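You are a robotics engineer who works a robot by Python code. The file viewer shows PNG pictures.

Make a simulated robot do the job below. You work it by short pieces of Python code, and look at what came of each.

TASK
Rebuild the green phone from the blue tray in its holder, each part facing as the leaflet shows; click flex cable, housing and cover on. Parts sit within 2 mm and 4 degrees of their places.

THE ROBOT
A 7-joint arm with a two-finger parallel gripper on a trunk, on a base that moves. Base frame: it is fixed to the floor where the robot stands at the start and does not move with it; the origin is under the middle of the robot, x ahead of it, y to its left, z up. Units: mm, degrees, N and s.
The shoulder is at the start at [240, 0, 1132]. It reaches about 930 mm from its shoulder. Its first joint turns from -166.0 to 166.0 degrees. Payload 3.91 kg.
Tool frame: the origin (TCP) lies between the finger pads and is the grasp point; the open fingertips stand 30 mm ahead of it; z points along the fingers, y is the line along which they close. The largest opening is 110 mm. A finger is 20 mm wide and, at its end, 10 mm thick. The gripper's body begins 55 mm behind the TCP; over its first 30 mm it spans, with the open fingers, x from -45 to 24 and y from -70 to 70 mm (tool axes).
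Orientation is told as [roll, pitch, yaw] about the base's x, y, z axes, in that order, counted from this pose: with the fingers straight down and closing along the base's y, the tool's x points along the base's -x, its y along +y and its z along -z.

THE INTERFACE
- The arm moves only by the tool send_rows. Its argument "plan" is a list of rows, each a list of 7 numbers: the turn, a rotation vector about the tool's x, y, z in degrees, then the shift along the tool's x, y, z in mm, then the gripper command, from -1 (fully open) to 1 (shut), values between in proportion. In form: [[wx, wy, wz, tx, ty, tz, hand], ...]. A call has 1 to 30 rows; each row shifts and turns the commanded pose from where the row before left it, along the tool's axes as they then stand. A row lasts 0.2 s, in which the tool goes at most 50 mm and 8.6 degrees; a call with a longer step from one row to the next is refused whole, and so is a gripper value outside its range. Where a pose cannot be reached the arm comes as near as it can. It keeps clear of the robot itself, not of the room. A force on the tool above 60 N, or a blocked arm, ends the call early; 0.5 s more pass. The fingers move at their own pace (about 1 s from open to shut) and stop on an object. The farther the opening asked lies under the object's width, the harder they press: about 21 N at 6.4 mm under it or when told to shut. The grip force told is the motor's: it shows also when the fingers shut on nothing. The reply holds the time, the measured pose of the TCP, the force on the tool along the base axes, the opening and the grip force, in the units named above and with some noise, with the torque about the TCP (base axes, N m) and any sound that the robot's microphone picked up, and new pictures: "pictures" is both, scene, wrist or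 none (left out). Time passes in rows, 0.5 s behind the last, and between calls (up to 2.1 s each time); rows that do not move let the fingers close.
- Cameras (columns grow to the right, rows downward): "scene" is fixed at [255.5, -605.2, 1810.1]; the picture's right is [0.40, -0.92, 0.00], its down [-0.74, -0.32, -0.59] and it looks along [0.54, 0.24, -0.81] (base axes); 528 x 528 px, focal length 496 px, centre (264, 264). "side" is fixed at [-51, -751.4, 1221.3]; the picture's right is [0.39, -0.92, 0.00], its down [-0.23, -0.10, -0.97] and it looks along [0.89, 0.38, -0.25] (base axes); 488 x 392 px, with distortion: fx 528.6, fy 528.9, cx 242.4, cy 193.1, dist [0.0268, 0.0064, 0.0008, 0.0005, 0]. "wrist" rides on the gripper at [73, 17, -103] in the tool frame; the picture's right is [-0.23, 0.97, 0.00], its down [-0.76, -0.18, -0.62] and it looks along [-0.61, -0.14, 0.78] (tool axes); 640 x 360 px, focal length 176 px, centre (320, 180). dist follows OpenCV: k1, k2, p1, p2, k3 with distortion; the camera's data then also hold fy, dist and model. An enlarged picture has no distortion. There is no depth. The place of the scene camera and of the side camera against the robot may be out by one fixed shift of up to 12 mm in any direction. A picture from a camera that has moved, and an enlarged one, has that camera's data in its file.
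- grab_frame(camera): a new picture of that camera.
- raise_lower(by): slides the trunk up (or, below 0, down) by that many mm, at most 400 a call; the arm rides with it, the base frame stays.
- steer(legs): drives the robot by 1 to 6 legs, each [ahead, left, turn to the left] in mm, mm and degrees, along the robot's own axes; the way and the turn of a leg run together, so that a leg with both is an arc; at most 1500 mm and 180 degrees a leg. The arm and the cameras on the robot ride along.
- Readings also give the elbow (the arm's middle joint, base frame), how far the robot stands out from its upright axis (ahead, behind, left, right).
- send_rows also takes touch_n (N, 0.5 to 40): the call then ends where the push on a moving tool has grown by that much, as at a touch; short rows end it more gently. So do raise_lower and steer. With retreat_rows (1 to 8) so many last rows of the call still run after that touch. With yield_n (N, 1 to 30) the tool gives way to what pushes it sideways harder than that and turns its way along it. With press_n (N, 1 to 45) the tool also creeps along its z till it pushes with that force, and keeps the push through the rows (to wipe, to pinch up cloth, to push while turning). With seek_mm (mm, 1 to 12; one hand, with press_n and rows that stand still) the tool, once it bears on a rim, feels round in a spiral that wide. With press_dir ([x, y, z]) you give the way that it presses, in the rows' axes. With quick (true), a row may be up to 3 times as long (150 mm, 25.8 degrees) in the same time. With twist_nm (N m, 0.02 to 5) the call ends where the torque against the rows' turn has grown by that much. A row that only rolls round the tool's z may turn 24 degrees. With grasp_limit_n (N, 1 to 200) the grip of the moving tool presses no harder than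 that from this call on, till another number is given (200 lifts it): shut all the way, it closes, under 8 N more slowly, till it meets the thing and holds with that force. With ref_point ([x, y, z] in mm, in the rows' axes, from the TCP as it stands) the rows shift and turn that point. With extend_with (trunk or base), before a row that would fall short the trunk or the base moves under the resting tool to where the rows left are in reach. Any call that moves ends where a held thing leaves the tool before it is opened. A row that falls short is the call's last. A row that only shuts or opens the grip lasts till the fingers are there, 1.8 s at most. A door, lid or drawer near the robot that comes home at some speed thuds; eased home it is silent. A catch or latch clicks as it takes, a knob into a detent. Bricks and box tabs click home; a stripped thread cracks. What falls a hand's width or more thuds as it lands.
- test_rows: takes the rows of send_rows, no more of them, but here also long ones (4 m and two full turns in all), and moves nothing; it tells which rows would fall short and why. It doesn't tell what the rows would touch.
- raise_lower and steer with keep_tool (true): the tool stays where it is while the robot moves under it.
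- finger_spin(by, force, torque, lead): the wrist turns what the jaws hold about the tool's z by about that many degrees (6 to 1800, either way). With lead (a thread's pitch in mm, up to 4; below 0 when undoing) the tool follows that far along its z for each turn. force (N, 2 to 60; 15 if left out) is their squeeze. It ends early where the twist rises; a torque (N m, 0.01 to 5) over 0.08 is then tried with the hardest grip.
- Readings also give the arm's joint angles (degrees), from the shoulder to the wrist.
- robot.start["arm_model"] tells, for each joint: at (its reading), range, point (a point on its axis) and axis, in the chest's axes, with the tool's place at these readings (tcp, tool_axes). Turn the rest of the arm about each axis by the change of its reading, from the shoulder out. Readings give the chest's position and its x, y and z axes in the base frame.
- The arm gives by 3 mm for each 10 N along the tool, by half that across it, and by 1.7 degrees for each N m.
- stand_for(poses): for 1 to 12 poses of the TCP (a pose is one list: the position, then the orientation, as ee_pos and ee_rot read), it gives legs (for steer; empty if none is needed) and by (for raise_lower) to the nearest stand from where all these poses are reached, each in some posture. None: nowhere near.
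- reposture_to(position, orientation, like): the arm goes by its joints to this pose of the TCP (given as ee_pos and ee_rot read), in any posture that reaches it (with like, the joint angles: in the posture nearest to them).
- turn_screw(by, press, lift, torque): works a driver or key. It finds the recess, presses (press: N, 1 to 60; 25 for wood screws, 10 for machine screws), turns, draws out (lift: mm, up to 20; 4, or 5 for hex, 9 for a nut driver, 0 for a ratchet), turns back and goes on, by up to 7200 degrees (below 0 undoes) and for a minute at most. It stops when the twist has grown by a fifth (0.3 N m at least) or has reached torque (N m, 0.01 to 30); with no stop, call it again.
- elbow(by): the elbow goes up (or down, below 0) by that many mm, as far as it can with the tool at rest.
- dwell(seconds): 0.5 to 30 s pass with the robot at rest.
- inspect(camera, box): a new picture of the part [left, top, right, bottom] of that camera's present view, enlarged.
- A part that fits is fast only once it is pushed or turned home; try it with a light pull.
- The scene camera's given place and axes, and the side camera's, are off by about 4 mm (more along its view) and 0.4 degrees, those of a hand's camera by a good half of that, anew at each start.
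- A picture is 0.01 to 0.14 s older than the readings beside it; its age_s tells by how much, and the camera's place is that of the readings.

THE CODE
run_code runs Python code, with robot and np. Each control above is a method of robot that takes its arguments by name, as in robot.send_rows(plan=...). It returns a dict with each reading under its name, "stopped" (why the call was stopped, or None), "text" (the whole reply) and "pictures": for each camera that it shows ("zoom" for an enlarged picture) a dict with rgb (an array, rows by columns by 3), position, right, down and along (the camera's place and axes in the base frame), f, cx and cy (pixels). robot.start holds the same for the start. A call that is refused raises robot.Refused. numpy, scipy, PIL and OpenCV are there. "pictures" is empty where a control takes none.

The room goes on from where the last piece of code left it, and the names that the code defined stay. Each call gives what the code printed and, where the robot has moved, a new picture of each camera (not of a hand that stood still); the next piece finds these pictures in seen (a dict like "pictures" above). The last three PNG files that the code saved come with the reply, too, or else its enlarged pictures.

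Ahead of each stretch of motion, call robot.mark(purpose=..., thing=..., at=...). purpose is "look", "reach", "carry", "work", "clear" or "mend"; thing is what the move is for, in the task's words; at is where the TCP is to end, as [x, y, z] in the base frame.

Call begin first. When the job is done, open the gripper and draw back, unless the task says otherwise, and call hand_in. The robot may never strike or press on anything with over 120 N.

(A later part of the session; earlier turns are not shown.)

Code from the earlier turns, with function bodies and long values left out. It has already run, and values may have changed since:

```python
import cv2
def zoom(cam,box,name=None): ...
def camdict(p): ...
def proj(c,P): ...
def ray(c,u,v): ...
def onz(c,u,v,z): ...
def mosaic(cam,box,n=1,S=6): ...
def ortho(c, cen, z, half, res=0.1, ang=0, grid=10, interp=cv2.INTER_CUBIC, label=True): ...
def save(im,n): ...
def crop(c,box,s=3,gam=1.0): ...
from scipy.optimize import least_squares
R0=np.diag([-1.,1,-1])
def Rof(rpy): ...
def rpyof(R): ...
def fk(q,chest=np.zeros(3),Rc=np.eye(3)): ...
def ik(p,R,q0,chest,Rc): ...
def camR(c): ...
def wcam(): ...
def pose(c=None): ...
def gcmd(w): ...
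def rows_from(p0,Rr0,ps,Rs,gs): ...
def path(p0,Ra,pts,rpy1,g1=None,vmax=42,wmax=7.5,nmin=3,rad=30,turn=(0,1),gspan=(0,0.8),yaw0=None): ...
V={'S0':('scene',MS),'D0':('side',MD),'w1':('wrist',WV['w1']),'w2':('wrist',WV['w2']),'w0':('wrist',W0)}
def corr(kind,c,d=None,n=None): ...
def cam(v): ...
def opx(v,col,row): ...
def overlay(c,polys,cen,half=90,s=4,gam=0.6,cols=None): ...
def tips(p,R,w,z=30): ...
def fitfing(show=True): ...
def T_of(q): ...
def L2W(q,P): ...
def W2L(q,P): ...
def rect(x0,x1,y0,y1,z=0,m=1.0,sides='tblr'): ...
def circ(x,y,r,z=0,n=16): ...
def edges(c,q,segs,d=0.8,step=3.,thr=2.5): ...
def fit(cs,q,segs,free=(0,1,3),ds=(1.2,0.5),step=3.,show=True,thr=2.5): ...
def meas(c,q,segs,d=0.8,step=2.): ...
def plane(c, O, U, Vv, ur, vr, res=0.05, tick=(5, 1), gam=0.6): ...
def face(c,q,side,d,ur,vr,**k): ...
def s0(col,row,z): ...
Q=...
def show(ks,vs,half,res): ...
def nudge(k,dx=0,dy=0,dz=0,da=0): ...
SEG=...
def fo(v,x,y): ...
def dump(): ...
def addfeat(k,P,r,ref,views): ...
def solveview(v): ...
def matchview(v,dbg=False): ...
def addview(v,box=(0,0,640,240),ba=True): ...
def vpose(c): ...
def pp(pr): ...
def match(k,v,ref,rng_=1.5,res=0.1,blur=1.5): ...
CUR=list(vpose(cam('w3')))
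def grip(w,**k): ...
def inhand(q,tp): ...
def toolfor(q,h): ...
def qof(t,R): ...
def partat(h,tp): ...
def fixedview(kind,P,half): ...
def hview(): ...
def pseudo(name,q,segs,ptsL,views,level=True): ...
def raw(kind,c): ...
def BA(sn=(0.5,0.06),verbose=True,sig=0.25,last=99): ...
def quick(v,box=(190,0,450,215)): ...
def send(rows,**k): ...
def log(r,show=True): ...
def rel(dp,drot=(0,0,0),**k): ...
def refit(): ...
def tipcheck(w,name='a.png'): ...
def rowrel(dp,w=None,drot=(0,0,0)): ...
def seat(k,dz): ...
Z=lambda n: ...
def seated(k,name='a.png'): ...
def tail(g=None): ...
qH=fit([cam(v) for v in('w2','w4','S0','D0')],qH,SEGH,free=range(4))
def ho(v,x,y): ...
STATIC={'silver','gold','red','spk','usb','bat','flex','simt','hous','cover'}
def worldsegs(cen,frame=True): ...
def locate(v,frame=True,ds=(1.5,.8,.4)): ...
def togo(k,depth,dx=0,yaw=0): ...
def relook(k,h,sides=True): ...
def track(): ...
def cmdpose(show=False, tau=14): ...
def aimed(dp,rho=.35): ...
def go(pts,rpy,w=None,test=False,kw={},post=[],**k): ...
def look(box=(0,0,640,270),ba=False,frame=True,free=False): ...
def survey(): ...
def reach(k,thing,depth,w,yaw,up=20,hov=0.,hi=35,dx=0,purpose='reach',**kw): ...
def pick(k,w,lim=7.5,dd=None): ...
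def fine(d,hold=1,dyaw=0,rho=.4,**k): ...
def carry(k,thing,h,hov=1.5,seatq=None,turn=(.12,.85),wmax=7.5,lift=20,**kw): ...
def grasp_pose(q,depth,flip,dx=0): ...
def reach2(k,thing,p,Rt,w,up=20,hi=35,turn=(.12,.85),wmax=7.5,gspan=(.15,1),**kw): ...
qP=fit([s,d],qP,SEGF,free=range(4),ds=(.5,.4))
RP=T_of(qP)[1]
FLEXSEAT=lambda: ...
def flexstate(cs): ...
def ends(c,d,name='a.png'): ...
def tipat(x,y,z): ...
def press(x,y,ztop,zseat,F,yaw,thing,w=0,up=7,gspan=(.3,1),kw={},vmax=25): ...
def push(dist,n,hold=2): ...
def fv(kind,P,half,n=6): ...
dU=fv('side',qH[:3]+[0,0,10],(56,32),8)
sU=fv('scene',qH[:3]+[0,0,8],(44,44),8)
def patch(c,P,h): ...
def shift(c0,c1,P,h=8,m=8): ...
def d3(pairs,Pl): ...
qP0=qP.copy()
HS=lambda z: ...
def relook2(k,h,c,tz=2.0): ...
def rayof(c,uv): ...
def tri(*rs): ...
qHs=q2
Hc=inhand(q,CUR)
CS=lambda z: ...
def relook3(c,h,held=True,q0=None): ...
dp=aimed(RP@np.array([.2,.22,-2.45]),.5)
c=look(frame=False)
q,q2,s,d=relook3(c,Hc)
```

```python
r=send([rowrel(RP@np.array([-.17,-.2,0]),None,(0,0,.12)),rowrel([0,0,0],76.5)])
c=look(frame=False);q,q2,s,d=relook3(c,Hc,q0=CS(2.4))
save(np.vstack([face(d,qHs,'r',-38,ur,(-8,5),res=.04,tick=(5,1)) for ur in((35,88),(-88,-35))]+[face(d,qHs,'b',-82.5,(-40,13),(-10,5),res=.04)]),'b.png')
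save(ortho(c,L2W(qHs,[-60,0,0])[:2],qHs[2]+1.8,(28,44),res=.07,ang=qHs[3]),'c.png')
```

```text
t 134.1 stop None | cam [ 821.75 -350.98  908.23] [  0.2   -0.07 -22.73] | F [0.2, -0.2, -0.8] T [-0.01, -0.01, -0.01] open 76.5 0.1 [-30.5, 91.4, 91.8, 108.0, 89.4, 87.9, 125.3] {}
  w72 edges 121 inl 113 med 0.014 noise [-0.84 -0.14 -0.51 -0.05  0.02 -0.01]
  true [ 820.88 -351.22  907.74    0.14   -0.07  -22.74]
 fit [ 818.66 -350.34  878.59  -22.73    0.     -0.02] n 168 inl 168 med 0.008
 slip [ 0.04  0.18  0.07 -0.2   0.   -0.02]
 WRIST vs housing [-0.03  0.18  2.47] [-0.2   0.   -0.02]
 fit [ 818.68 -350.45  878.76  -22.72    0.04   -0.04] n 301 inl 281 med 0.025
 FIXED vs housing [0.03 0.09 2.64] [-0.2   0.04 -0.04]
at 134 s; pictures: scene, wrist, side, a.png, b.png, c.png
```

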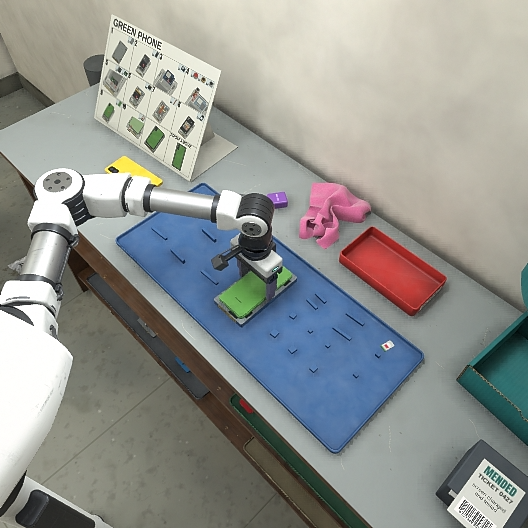

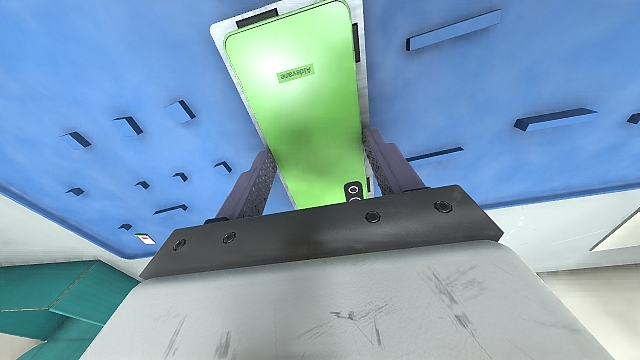

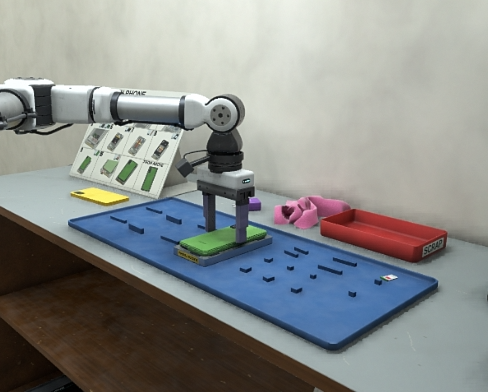

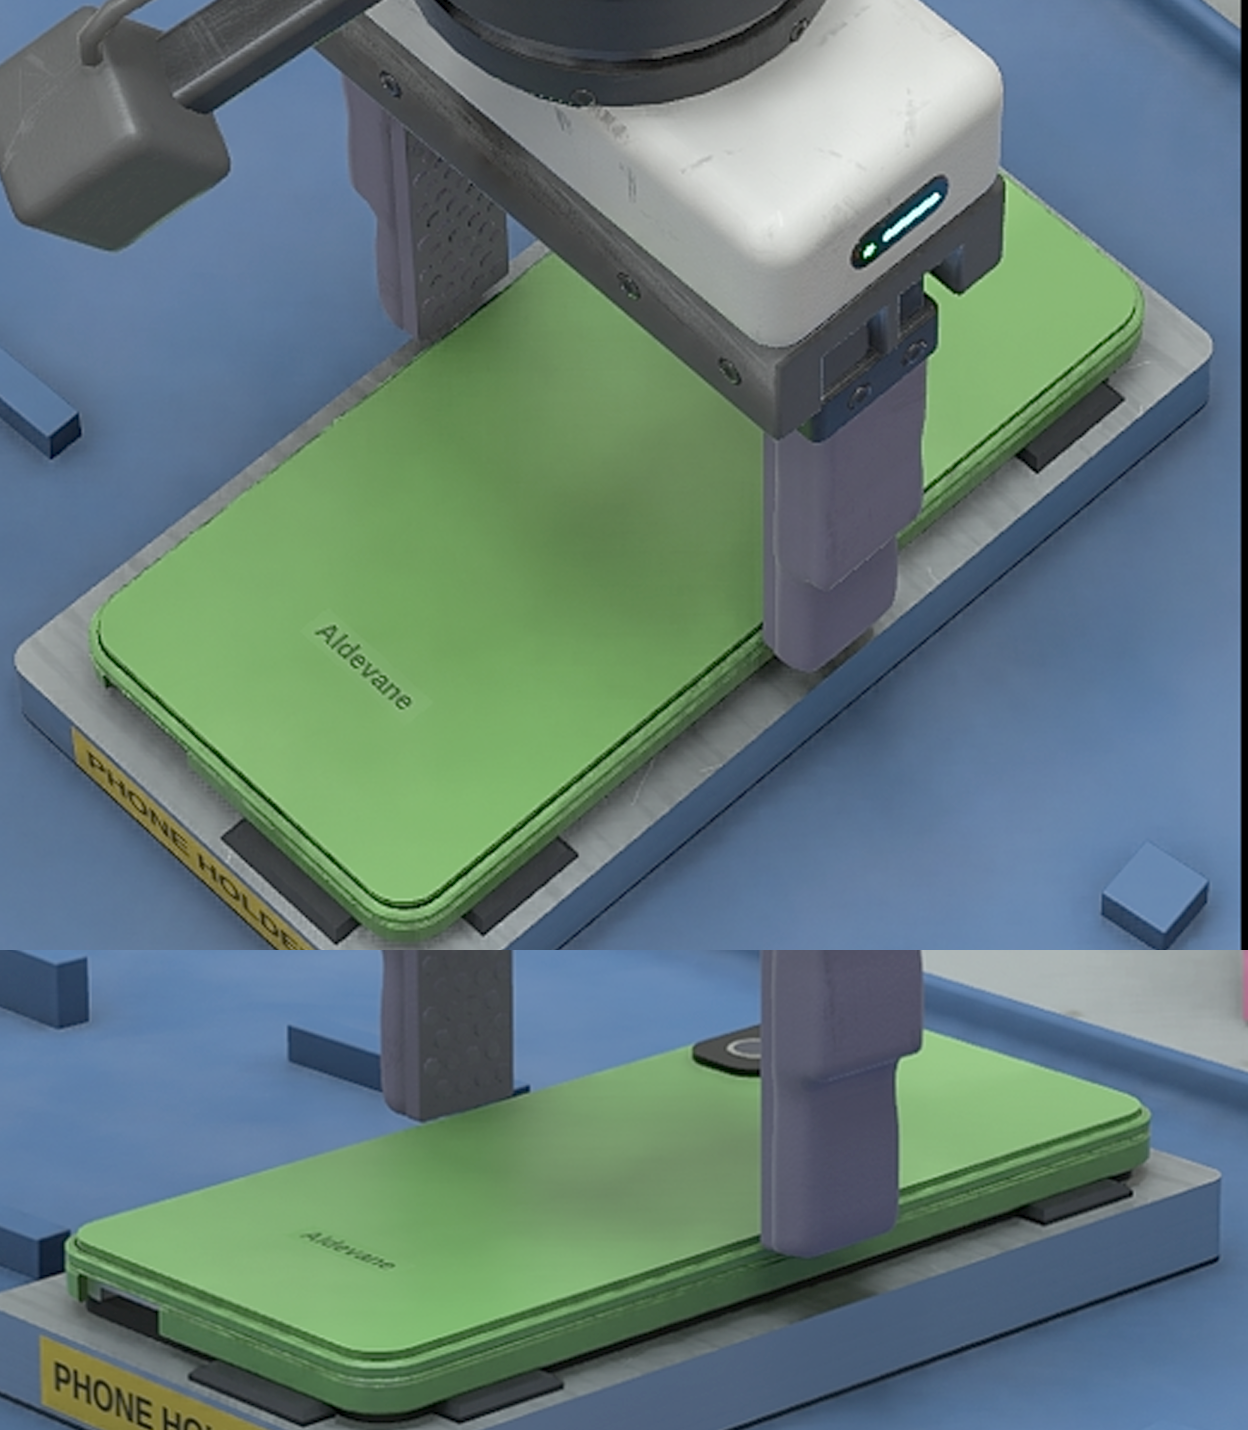

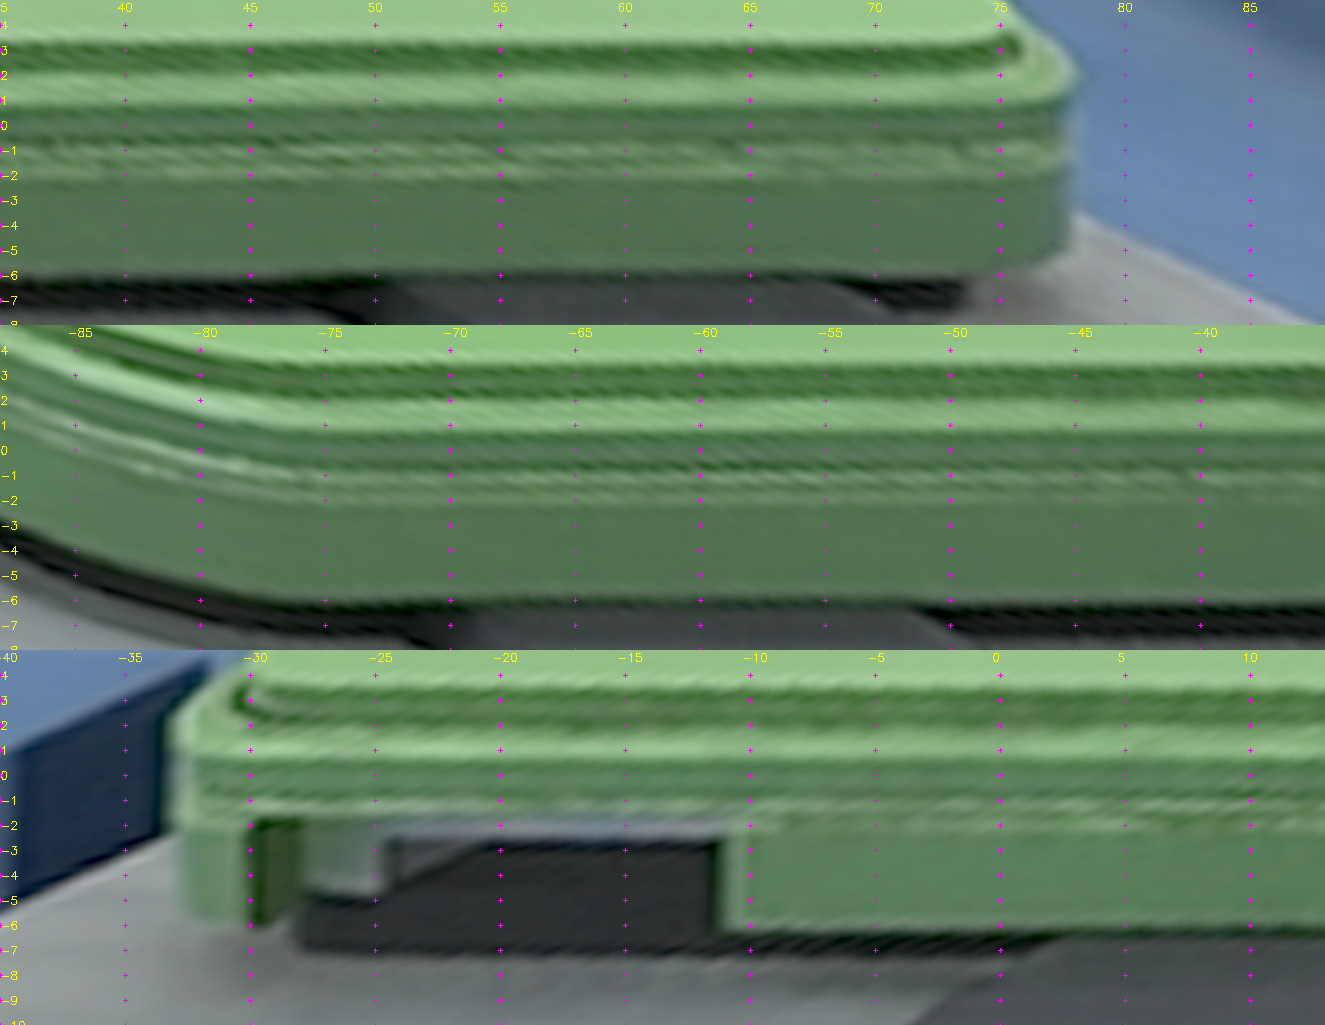

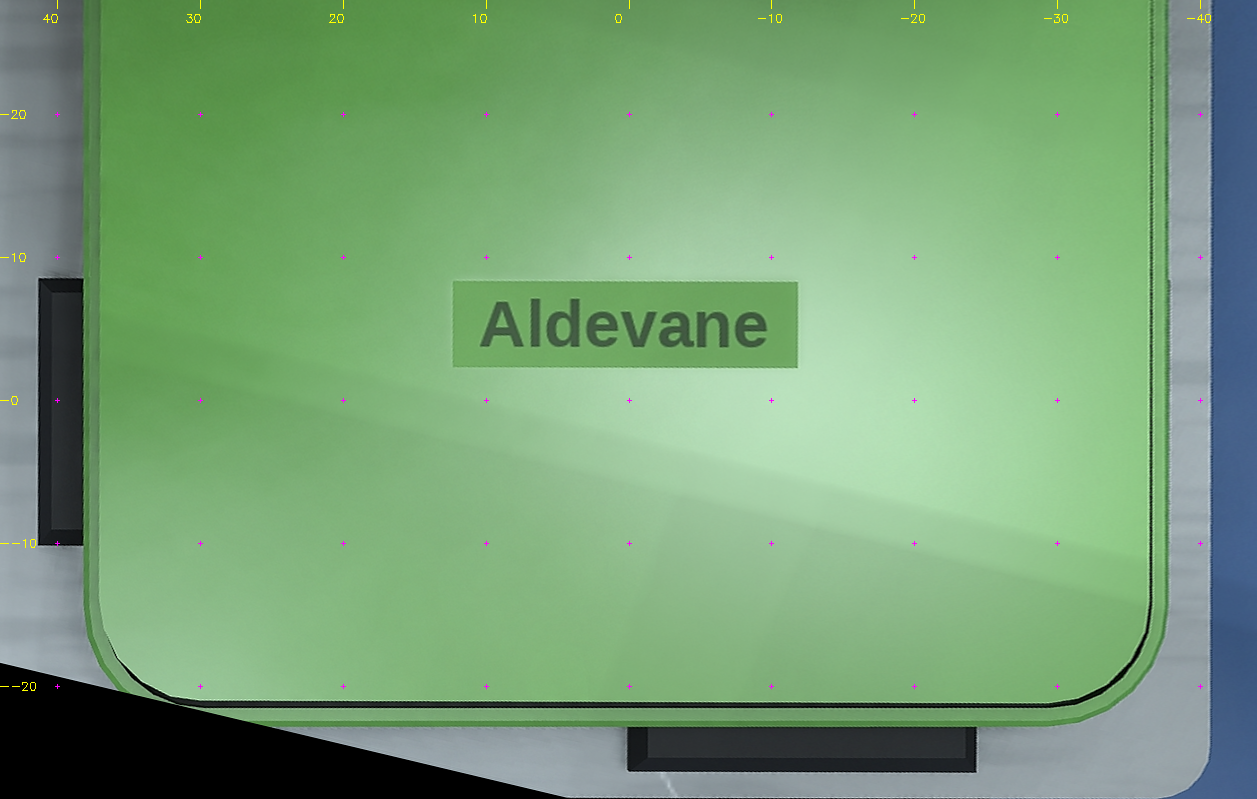

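```python
robot.mark(purpose='work',thing='cover',at=L2W(qHs,[0,0,31.3]).round(1).tolist())
w=23
rows=[rowrel([0,0,4])]+[rowrel(RP@np.array(v,float),w) for v in([-.5,0,3],[-.6,-.1,1],[-.6,-.1,-1],[-.5,0,-3],[0,0,-2.8],[0,0,-1.6])]+[rowrel([0,0,-2.3],w)]*5+[rowrel([0,0,0],w)]*2
r=send(rows,grasp_limit_n=200)
c=look(frame=False);q,q2,s,d=relook3(c,Hc,q0=CS(1.1))
save(np.vstack([face(d,qHs,'r',-38,ur,(-8,5),res=.04,tick=(5,1)) for ur in((35,88),(-88,-35))]+[face(d,qHs,'b',-82.5,(-40,13),(-10,5),res=.04)]),'b.png')
save(ortho(c,L2W(qHs,[-60,0,0])[:2],qHs[2]+1.2,(28,44),res=.07,ang=qHs[3]),'c.png')
```

```text
t 137.0 stop None | cam [ 818.49 -349.61  907.27] [  0.18  -0.17 -22.77] | F [0.0, 2.6, 23.3] T [0.07, 0.08, 0.0] open 23.2 0.1 [-30.8, 91.3, 92.1, 108.4, 89.7, 87.5, 125.1] {'mean force': [-0.22, 2.06, 23.45], 'heard': 'snap'}
  w73 edges 116 inl 108 med 0.025 noise [ 0.48 -0.26 -0.21 -0.1  -0.03  0.01]
  true [ 819.03 -350.04  907.16    0.1    -0.24  -22.76]
 fit [ 818.46 -350.45  877.39  -22.72    0.     -0.01] n 134 inl 101 med 0.009
 slip [-0.16  0.07  0.17 -0.2   0.   -0.01]
 WRIST vs housing [-0.17  0.01  1.27] [-0.2   0.   -0.01]
 fit [ 818.58 -350.54  877.33  -22.59   -0.16   -0.01] n 245 inl 211 med 0.029
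 FIXED vs housing [-0.03 -0.03  1.22] [-0.06 -0.16 -0.01]
at 137 s; pictures: scene, wrist, side, a.png, b.png, c.png
```

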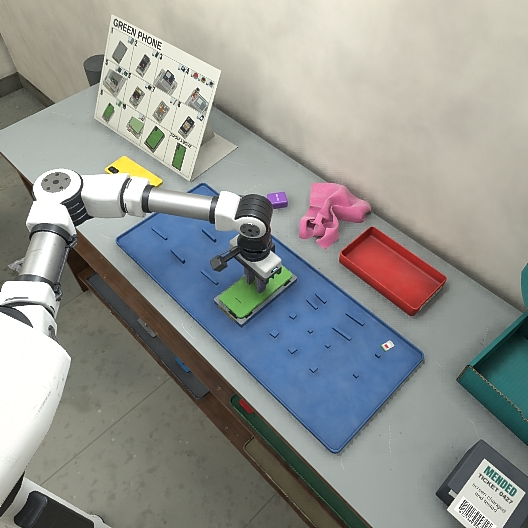

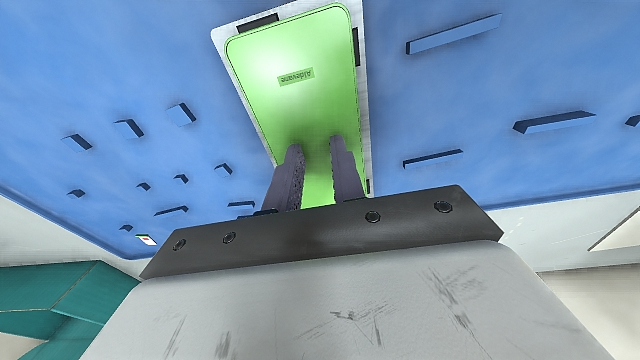

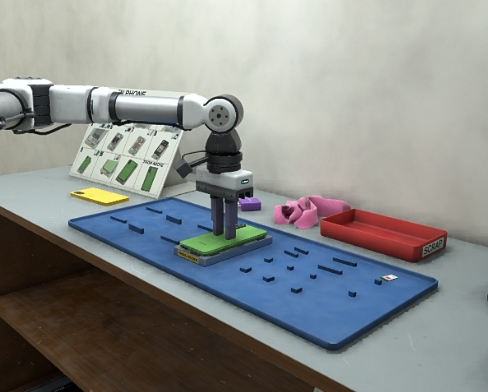

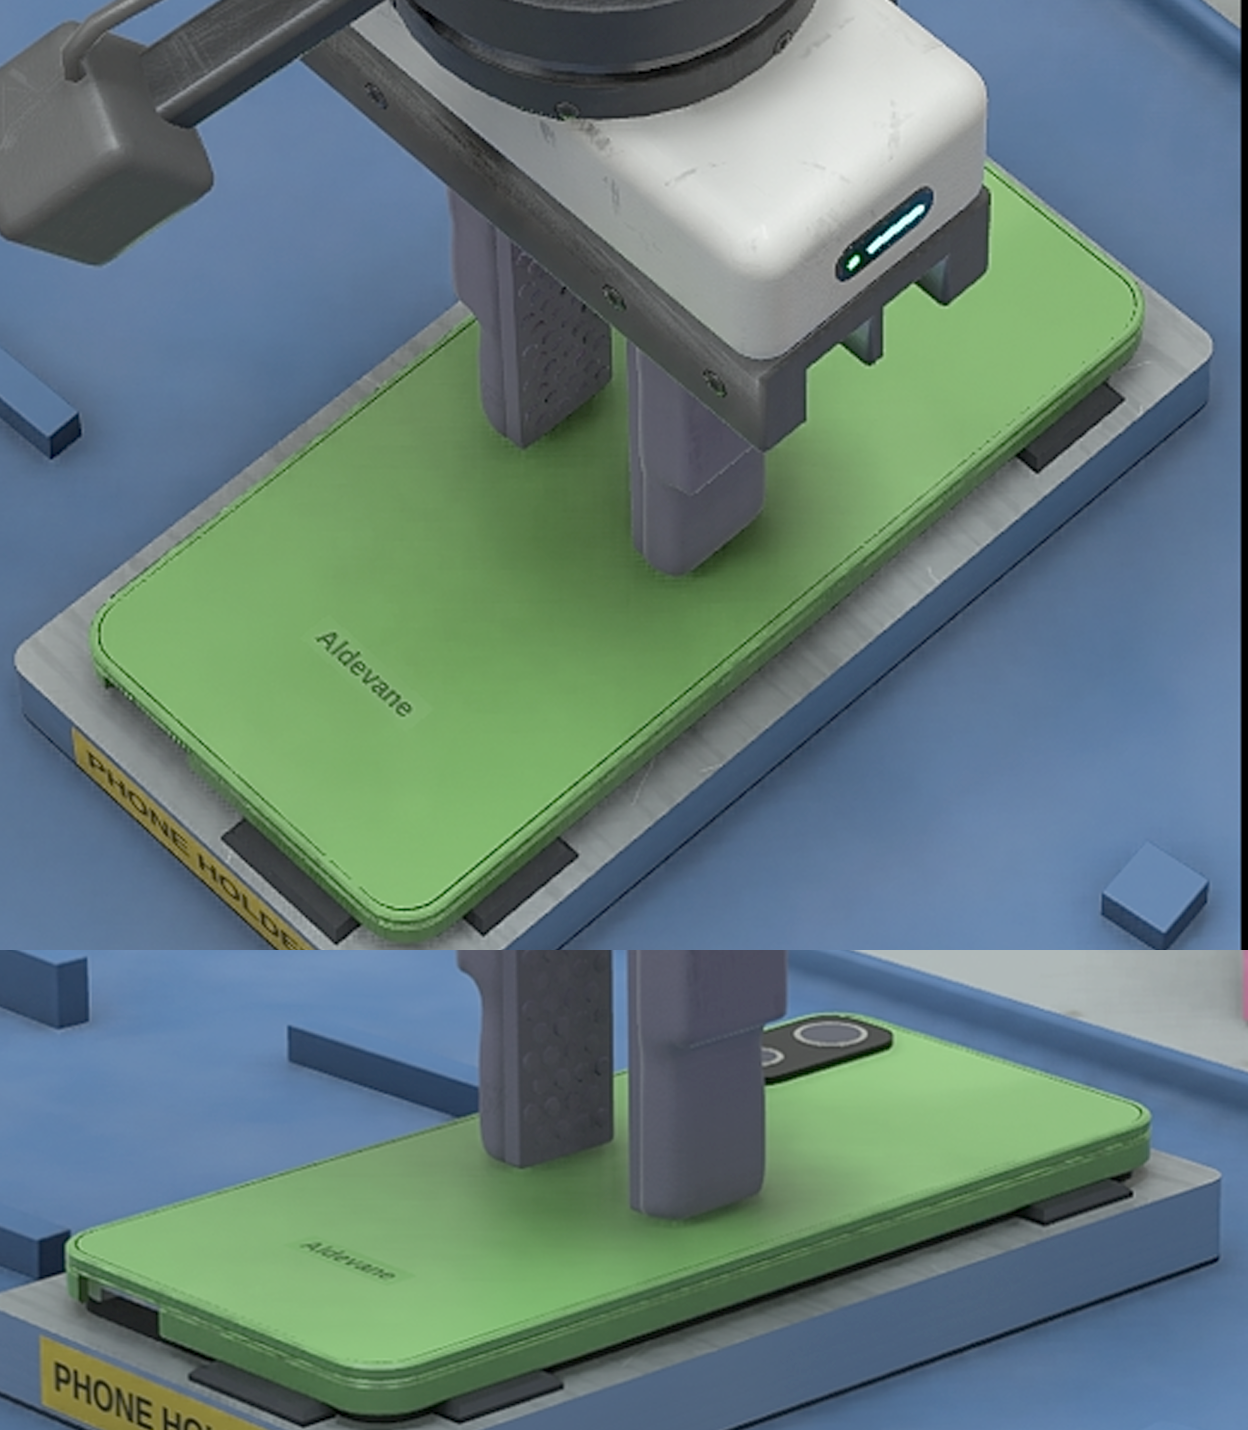

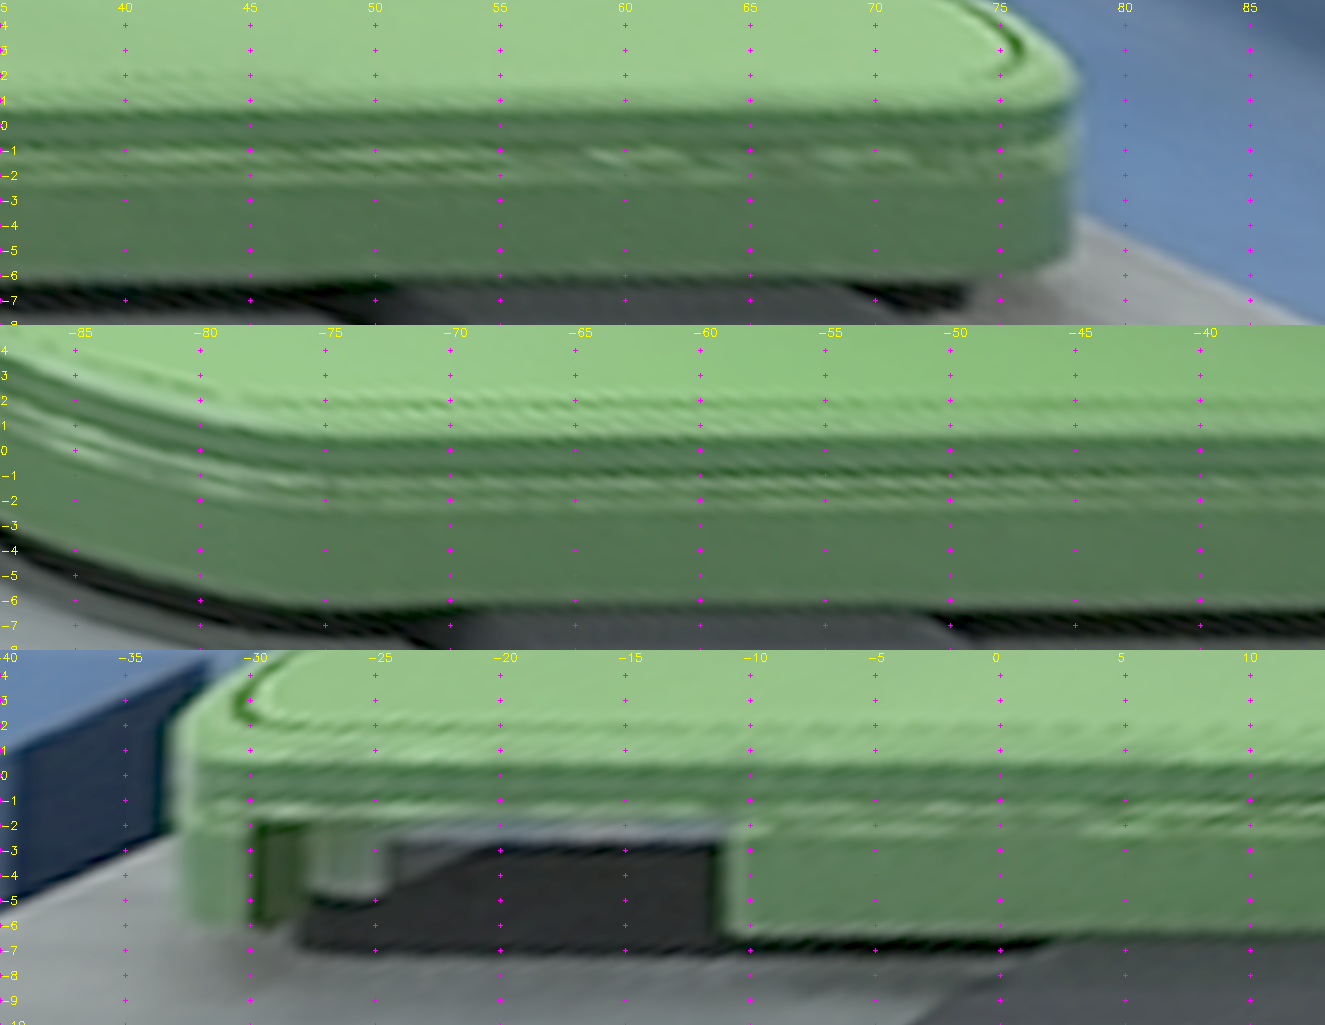

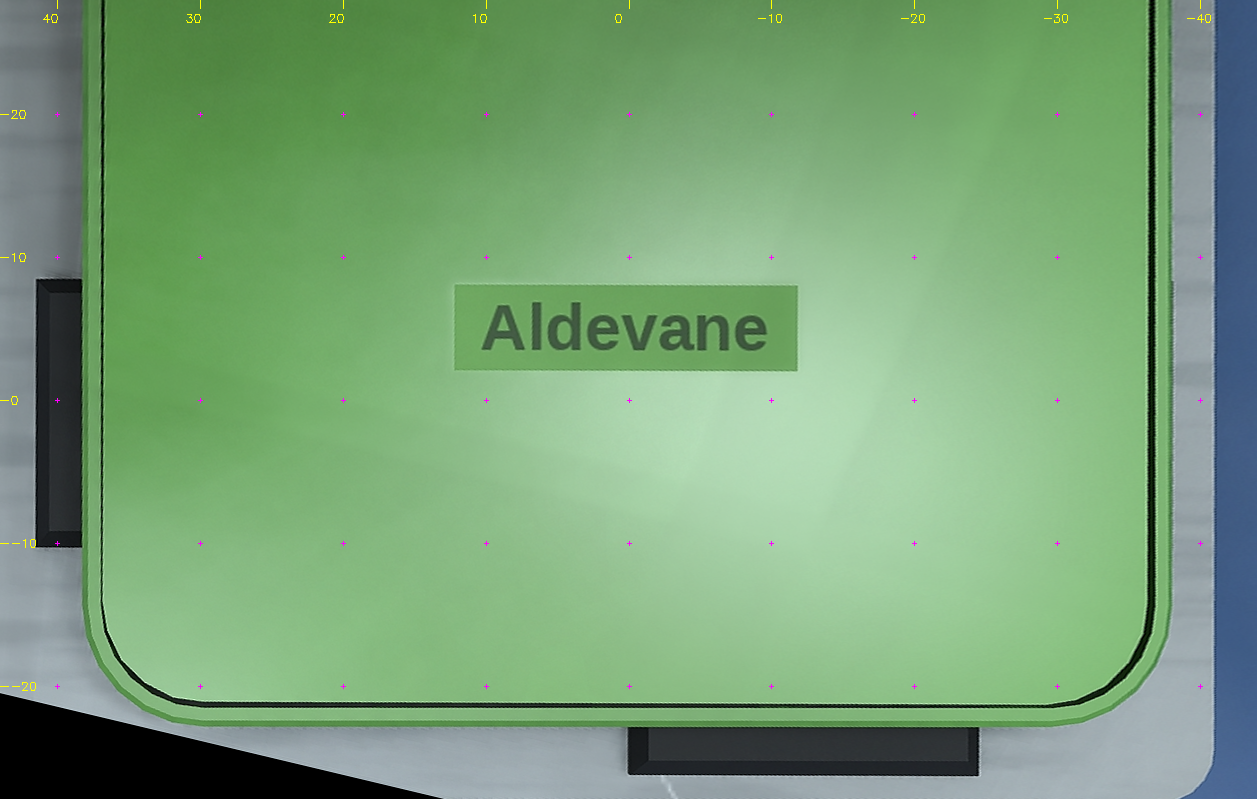

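```python
q=Q['simt'];L=[]
for v in V:
    if v[0]!='w':continue
    cc=cam(v);dv=q[:3]-cc['position']
    if dv@cc['along']<10:continue
    u=proj(cc,q[:3]);Hh_,Ww=cc['rgb'].shape[:2]
    if 60<u[0]<Ww-60 and 60<u[1]<Hh_-60:L.append((round(np.linalg.norm(dv)),v,W2L(q,cc['position']).round(0).tolist()))
L.sort();print(L[:16])
s,d=fv('scene',q[:3],(44,44),6),fv('side',q[:3],(40,32),6);sS,dS=s,d
print((fit([s,d],q,SEG['simt'],free=(0,1,3),ds=(.7,.4),step=1)-q).round(2))
print([(a.round(2).tolist(),b.round(2).tolist()) for a,b,_ in SEG['simt']])
vs=[cam(l[1]) for l in L[:12:2]][:4]+[s,d]
ims=[overlay(x,[],q[:3],h,250/h,.7) for x,h in zip(vs,(250,200,200,200,100,100))]
save(np.vstack([np.hstack(ims[:3]),np.hstack(ims[3:])]),'a.png')
save(ortho(s,q[:2],q[2],(70,70),res=.15,ang=q[3]),'b.png')
z1=robot.inspect(camera='scene',box=[112,112,152,152])['pictures']['zoom']['rgb'];z2=robot.inspect(camera='side',box=[92,146,132,186])['pictures']['zoom']['rgb']
save(np.hstack([cv2.resize(z,(700,700),interpolation=cv2.INTER_CUBIC) for z in(z1,z2)]),'c.png')
```

```text
[(163, 'w45', [26.0, 83.0, 138.0]), (163, 'w46', [26.0, 83.0, 138.0]), (169, 'w35', [-107.0, 1.0, 132.0]), (170, 'w36', [-107.0, 2.0, 132.0]), (177, 'w34', [-107.0, -0.0, 141.0]), (240, 'w16', [-183.0, 66.0, 140.0]), (240, 'w17', [-185.0, 66.0, 138.0]), (266, 'w11', [-141.0, 179.0, 137.0]), (266, 'w9', [-141.0, 178.0, 139.0]), (267, 'w10', [-142.0, 179.0, 138.0]), (271, 'w40', [-223.0, -83.0, 130.0]), (271, 'w41', [-223.0, -83.0, 130.0]), (295, 'w29', [-209.0, 155.0, 138.0]), (295, 'w30', [-209.0, 155.0, 138.0]), (362, 'w14', [-193.0, 267.0, 150.0]), (362, 'w15', [-193.0, 267.0, 150.0])]
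 fit [ 802.31 -663.65  855.17  -36.52    0.      0.  ] n 86 inl 76 med 0.049
[-0.05 -0.11  0.    0.    0.    0.  ]
[([11.5, -4.5, 0.0], [11.5, 4.5, 0.0]), ([-8.5, 7.5, 0.0], [8.5, 7.5, 0.0]), ([-8.5, -7.5, 0.0], [8.5, -7.5, 0.0])]
at 137 s; pictures: a.png, b.png, c.png
```

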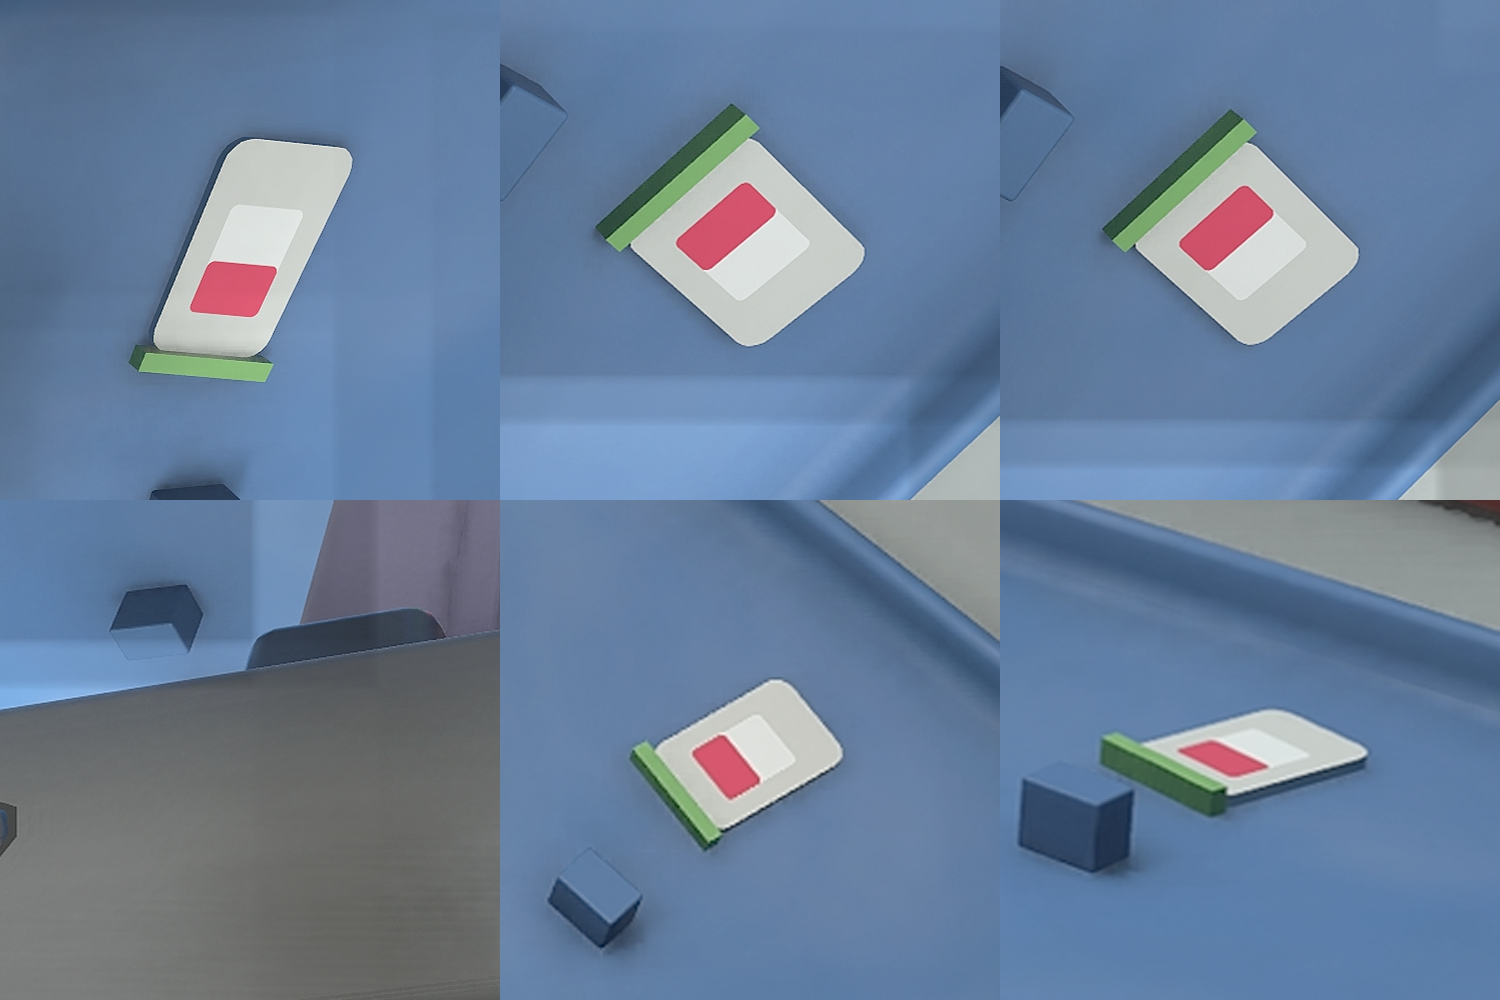

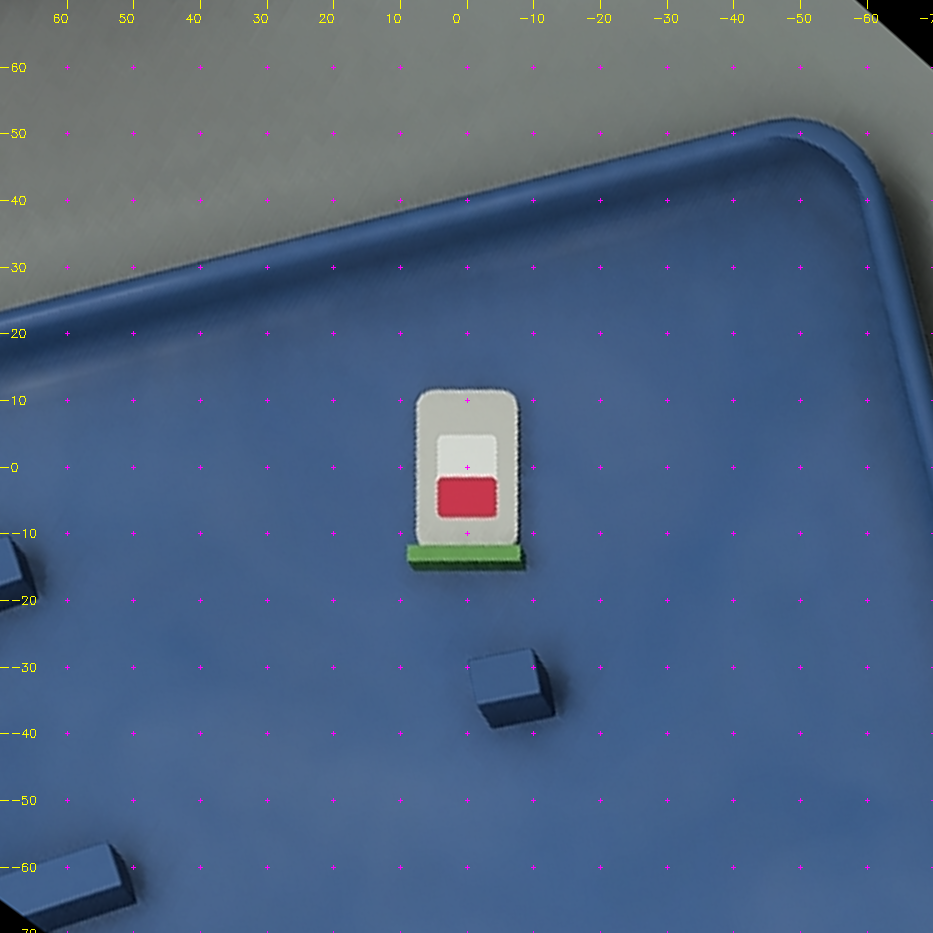

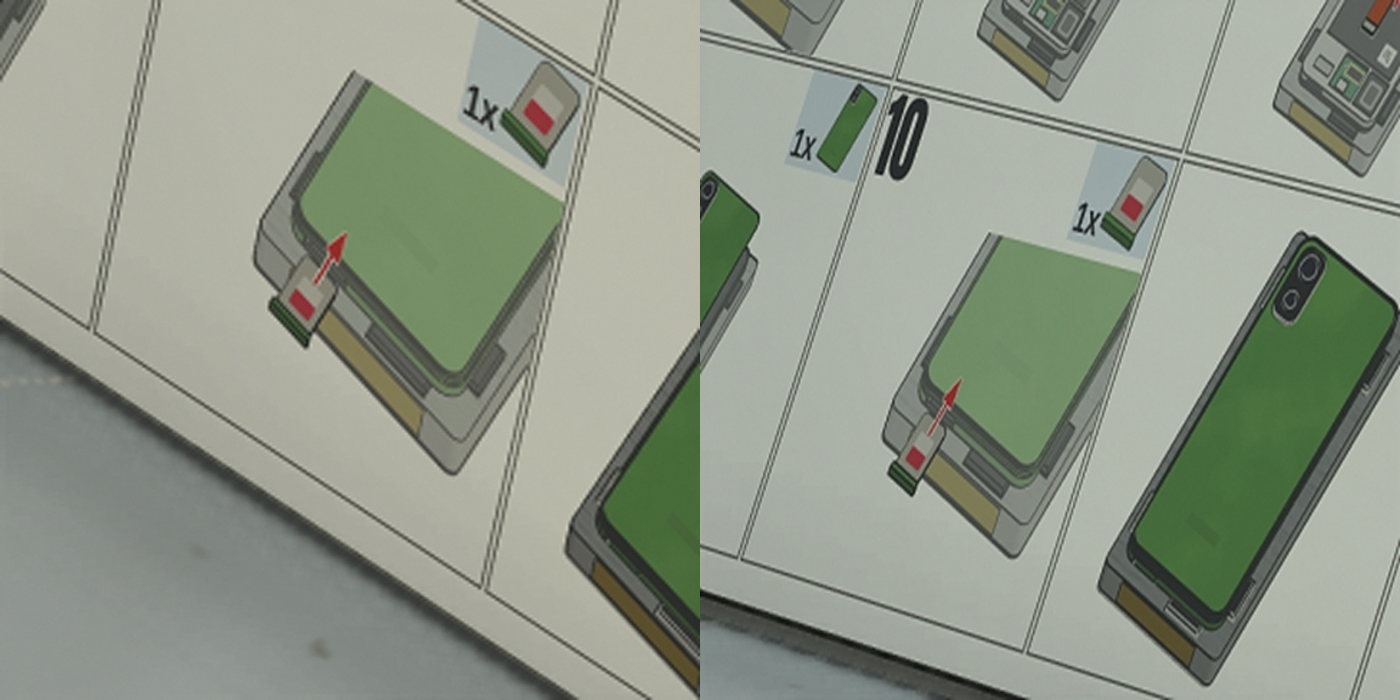

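```python
def simsegs(P,which='all'):
    L,Wd,t,x0,x1,cw,zt,zb,r0,r1,r2,rw,zc=P
    S={}
    S['nose']=rect(-L,L,-Wd,Wd,0,3,'t');S['pl']=rect(-L,L,-Wd,Wd,0,3,'l');S['pr']=rect(-L,L,-Wd,Wd,0,3,'r')
    S['plb']=rect(-L,L,-Wd,Wd,-t,3,'l');S['prb']=rect(-L,L,-Wd,Wd,-t,3,'r')
    S['captop']=rect(x0,x1,-cw,cw,zt,.3);S['capbb']=rect(x0,x1,-cw,cw,zb,.3,'b');S['caplb']=rect(x0,x1,-cw,cw,zb,.3,'l');S['caprb']=rect(x0,x1,-cw,cw,zb,.3,'r')
    S['red']=rect(r0,r1,-rw,rw,zc,1.2);S['white']=rect(r1,r2,-rw,rw,zc,1.2,'tlr')
    return S
def vis(c,q,P):
    o=W2L(q,c['position']);S=simsegs(P);ks=['nose','pl','pr','captop','red','white']
    if o[1]/o[2]>.35:ks+=['plb','caplb']
    if o[1]/o[2]<-.35:ks+=['prb','caprb']
    if o[0]/o[2]<-.3:ks+=['capbb']
    return [x for k in ks for x in S[k]]
def fitshape(cs,q,P,ds,fq=range(6),fp=range(13),step=.6):
    q=q.copy();P=np.array(P,float);fq=list(fq);fp=list(fp)
    for d_ in ds:
        q0=q.copy();E=[(c,e) for c in cs for e in edges(c,q,vis(c,q0,P),d_,step,2.5)];S0_={id(c):vis(c,q0,P) for c in cs}
        def f(x):
            qq=q.copy();qq[fq]=x[:len(fq)];PP=P.copy();PP[fp]=x[len(fq):];t,R=T_of(qq);SS={id(c):vis(c,q0,PP) for c in cs}
            M=np.array([e[1]+SS[id(c)][e[0]][0]-S0_[id(c)][e[0]][0] for c,e in E]);Tt=np.array([e[2] for c,e in E]);Dd=np.array([e[6] for c,e in E]);O=np.array([c['position'] for c,e in E])
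            N=np.cross(Dd,Tt@R.T);N/=np.linalg.norm(N,axis=1)[:,None];return np.r_[((M@R.T+t-O)*N).sum(1),.05*(PP-P)]
        s_=least_squares(f,np.r_[q[fq],P[fp]],loss='soft_l1',f_scale=.05);q[fq]=s_.x[:len(fq)];P[fp]=s_.x[len(fq):]
        print(q.round(2),P.round(2),len(E),np.median(abs(s_.fun)).round(3))
    return q,P
q=Q['simt'].copy();q[5]=2;q[2]+=.2
P=[11.5,7.5,1.4,-13.5,-11.5,8.5,.9,-2.2,-7.6,-1.5,4.6,4.4,.05]
cs=[cam(v) for v in('w45','w46','w35','w34')]+[sS,dS]
qS,PS=fitshape(cs,q,P,(.6,.45,.3,.3),fp=range(1,13))
ims=[overlay(x,[np.array([L2W(qS,a),L2W(qS,b)]) for a,b,_ in vis(x,qS,PS)],qS[:3],h,350/h,.7) for x,h in zip([cs[0],cs[2],sS,dS],(150,130,60,60))]
save(np.vstack([np.hstack(ims[:2]),np.hstack(ims[2:])]),'a.png')
qf=qP0+[.07,-.09,0,0,0,0]
save(np.vstack([face(x,qq_,'b',-80.5,(-36,4),(-9,2),res=.03) for x,qq_ in((dU,qf),(sU,qf),(cam('w2'),qP0))]),'b.png')
L=[]
for v in V:
    if v[0]=='w':L.append((W2L(qP0,cam(v)['position']).round(0).tolist(),v))
print(sorted(L)[:14])
```

```text
[ 802.33 -663.57  855.1   -36.54    0.22   -0.25] [ 11.5    7.58   0.19 -13.39 -11.95   8.43   1.68  -1.37  -7.63  -1.59   4.73   4.44   0.09] 908 0.021
[ 802.34 -663.57  855.11  -36.54    0.04   -0.19] [ 11.5    7.58   0.01 -13.46 -12.13   8.48   1.55  -1.37  -7.63  -1.59   4.73   4.44   0.08] 996 0.017
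[ 802.34 -663.57  855.11  -36.54    0.02   -0.18] [ 11.5    7.58   0.01 -13.38 -12.24   8.46   1.37  -1.51  -7.63  -1.59   4.73   4.44   0.08] 1081 0.021
[ 802.34 -663.57  855.11  -36.51   -0.     -0.18] [ 11.5    7.58   0.01 -13.38 -12.24   8.47   1.32  -1.47  -7.63  -1.59   4.73   4.44   0.08] 1057 0.019
[([-478.0, -230.0, 351.0], 'w0'), ([-288.0, -325.0, 352.0], 'w1'), ([-142.0, -6.0, 132.0], 'w38'), ([-142.0, -6.0, 132.0], 'w39'), ([-142.0, -6.0, 134.0], 'w37'), ([-131.0, -322.0, 111.0], 'w40'), ([-131.0, -322.0, 111.0], 'w41'), ([-87.0, -263.0, 112.0], 'w64'), ([-87.0, -262.0, 113.0], 'w63'), ([-77.0, 128.0, 190.0], 'w2'), ([-74.0, 312.0, 116.0], 'w69'), ([-74.0, 312.0, 117.0], 'w68'), ([-72.0, 19.0, 128.0], 'w5'), ([-72.0, 124.0, 118.0], 'w3')]
at 137 s; pictures: a.png, b.png
```

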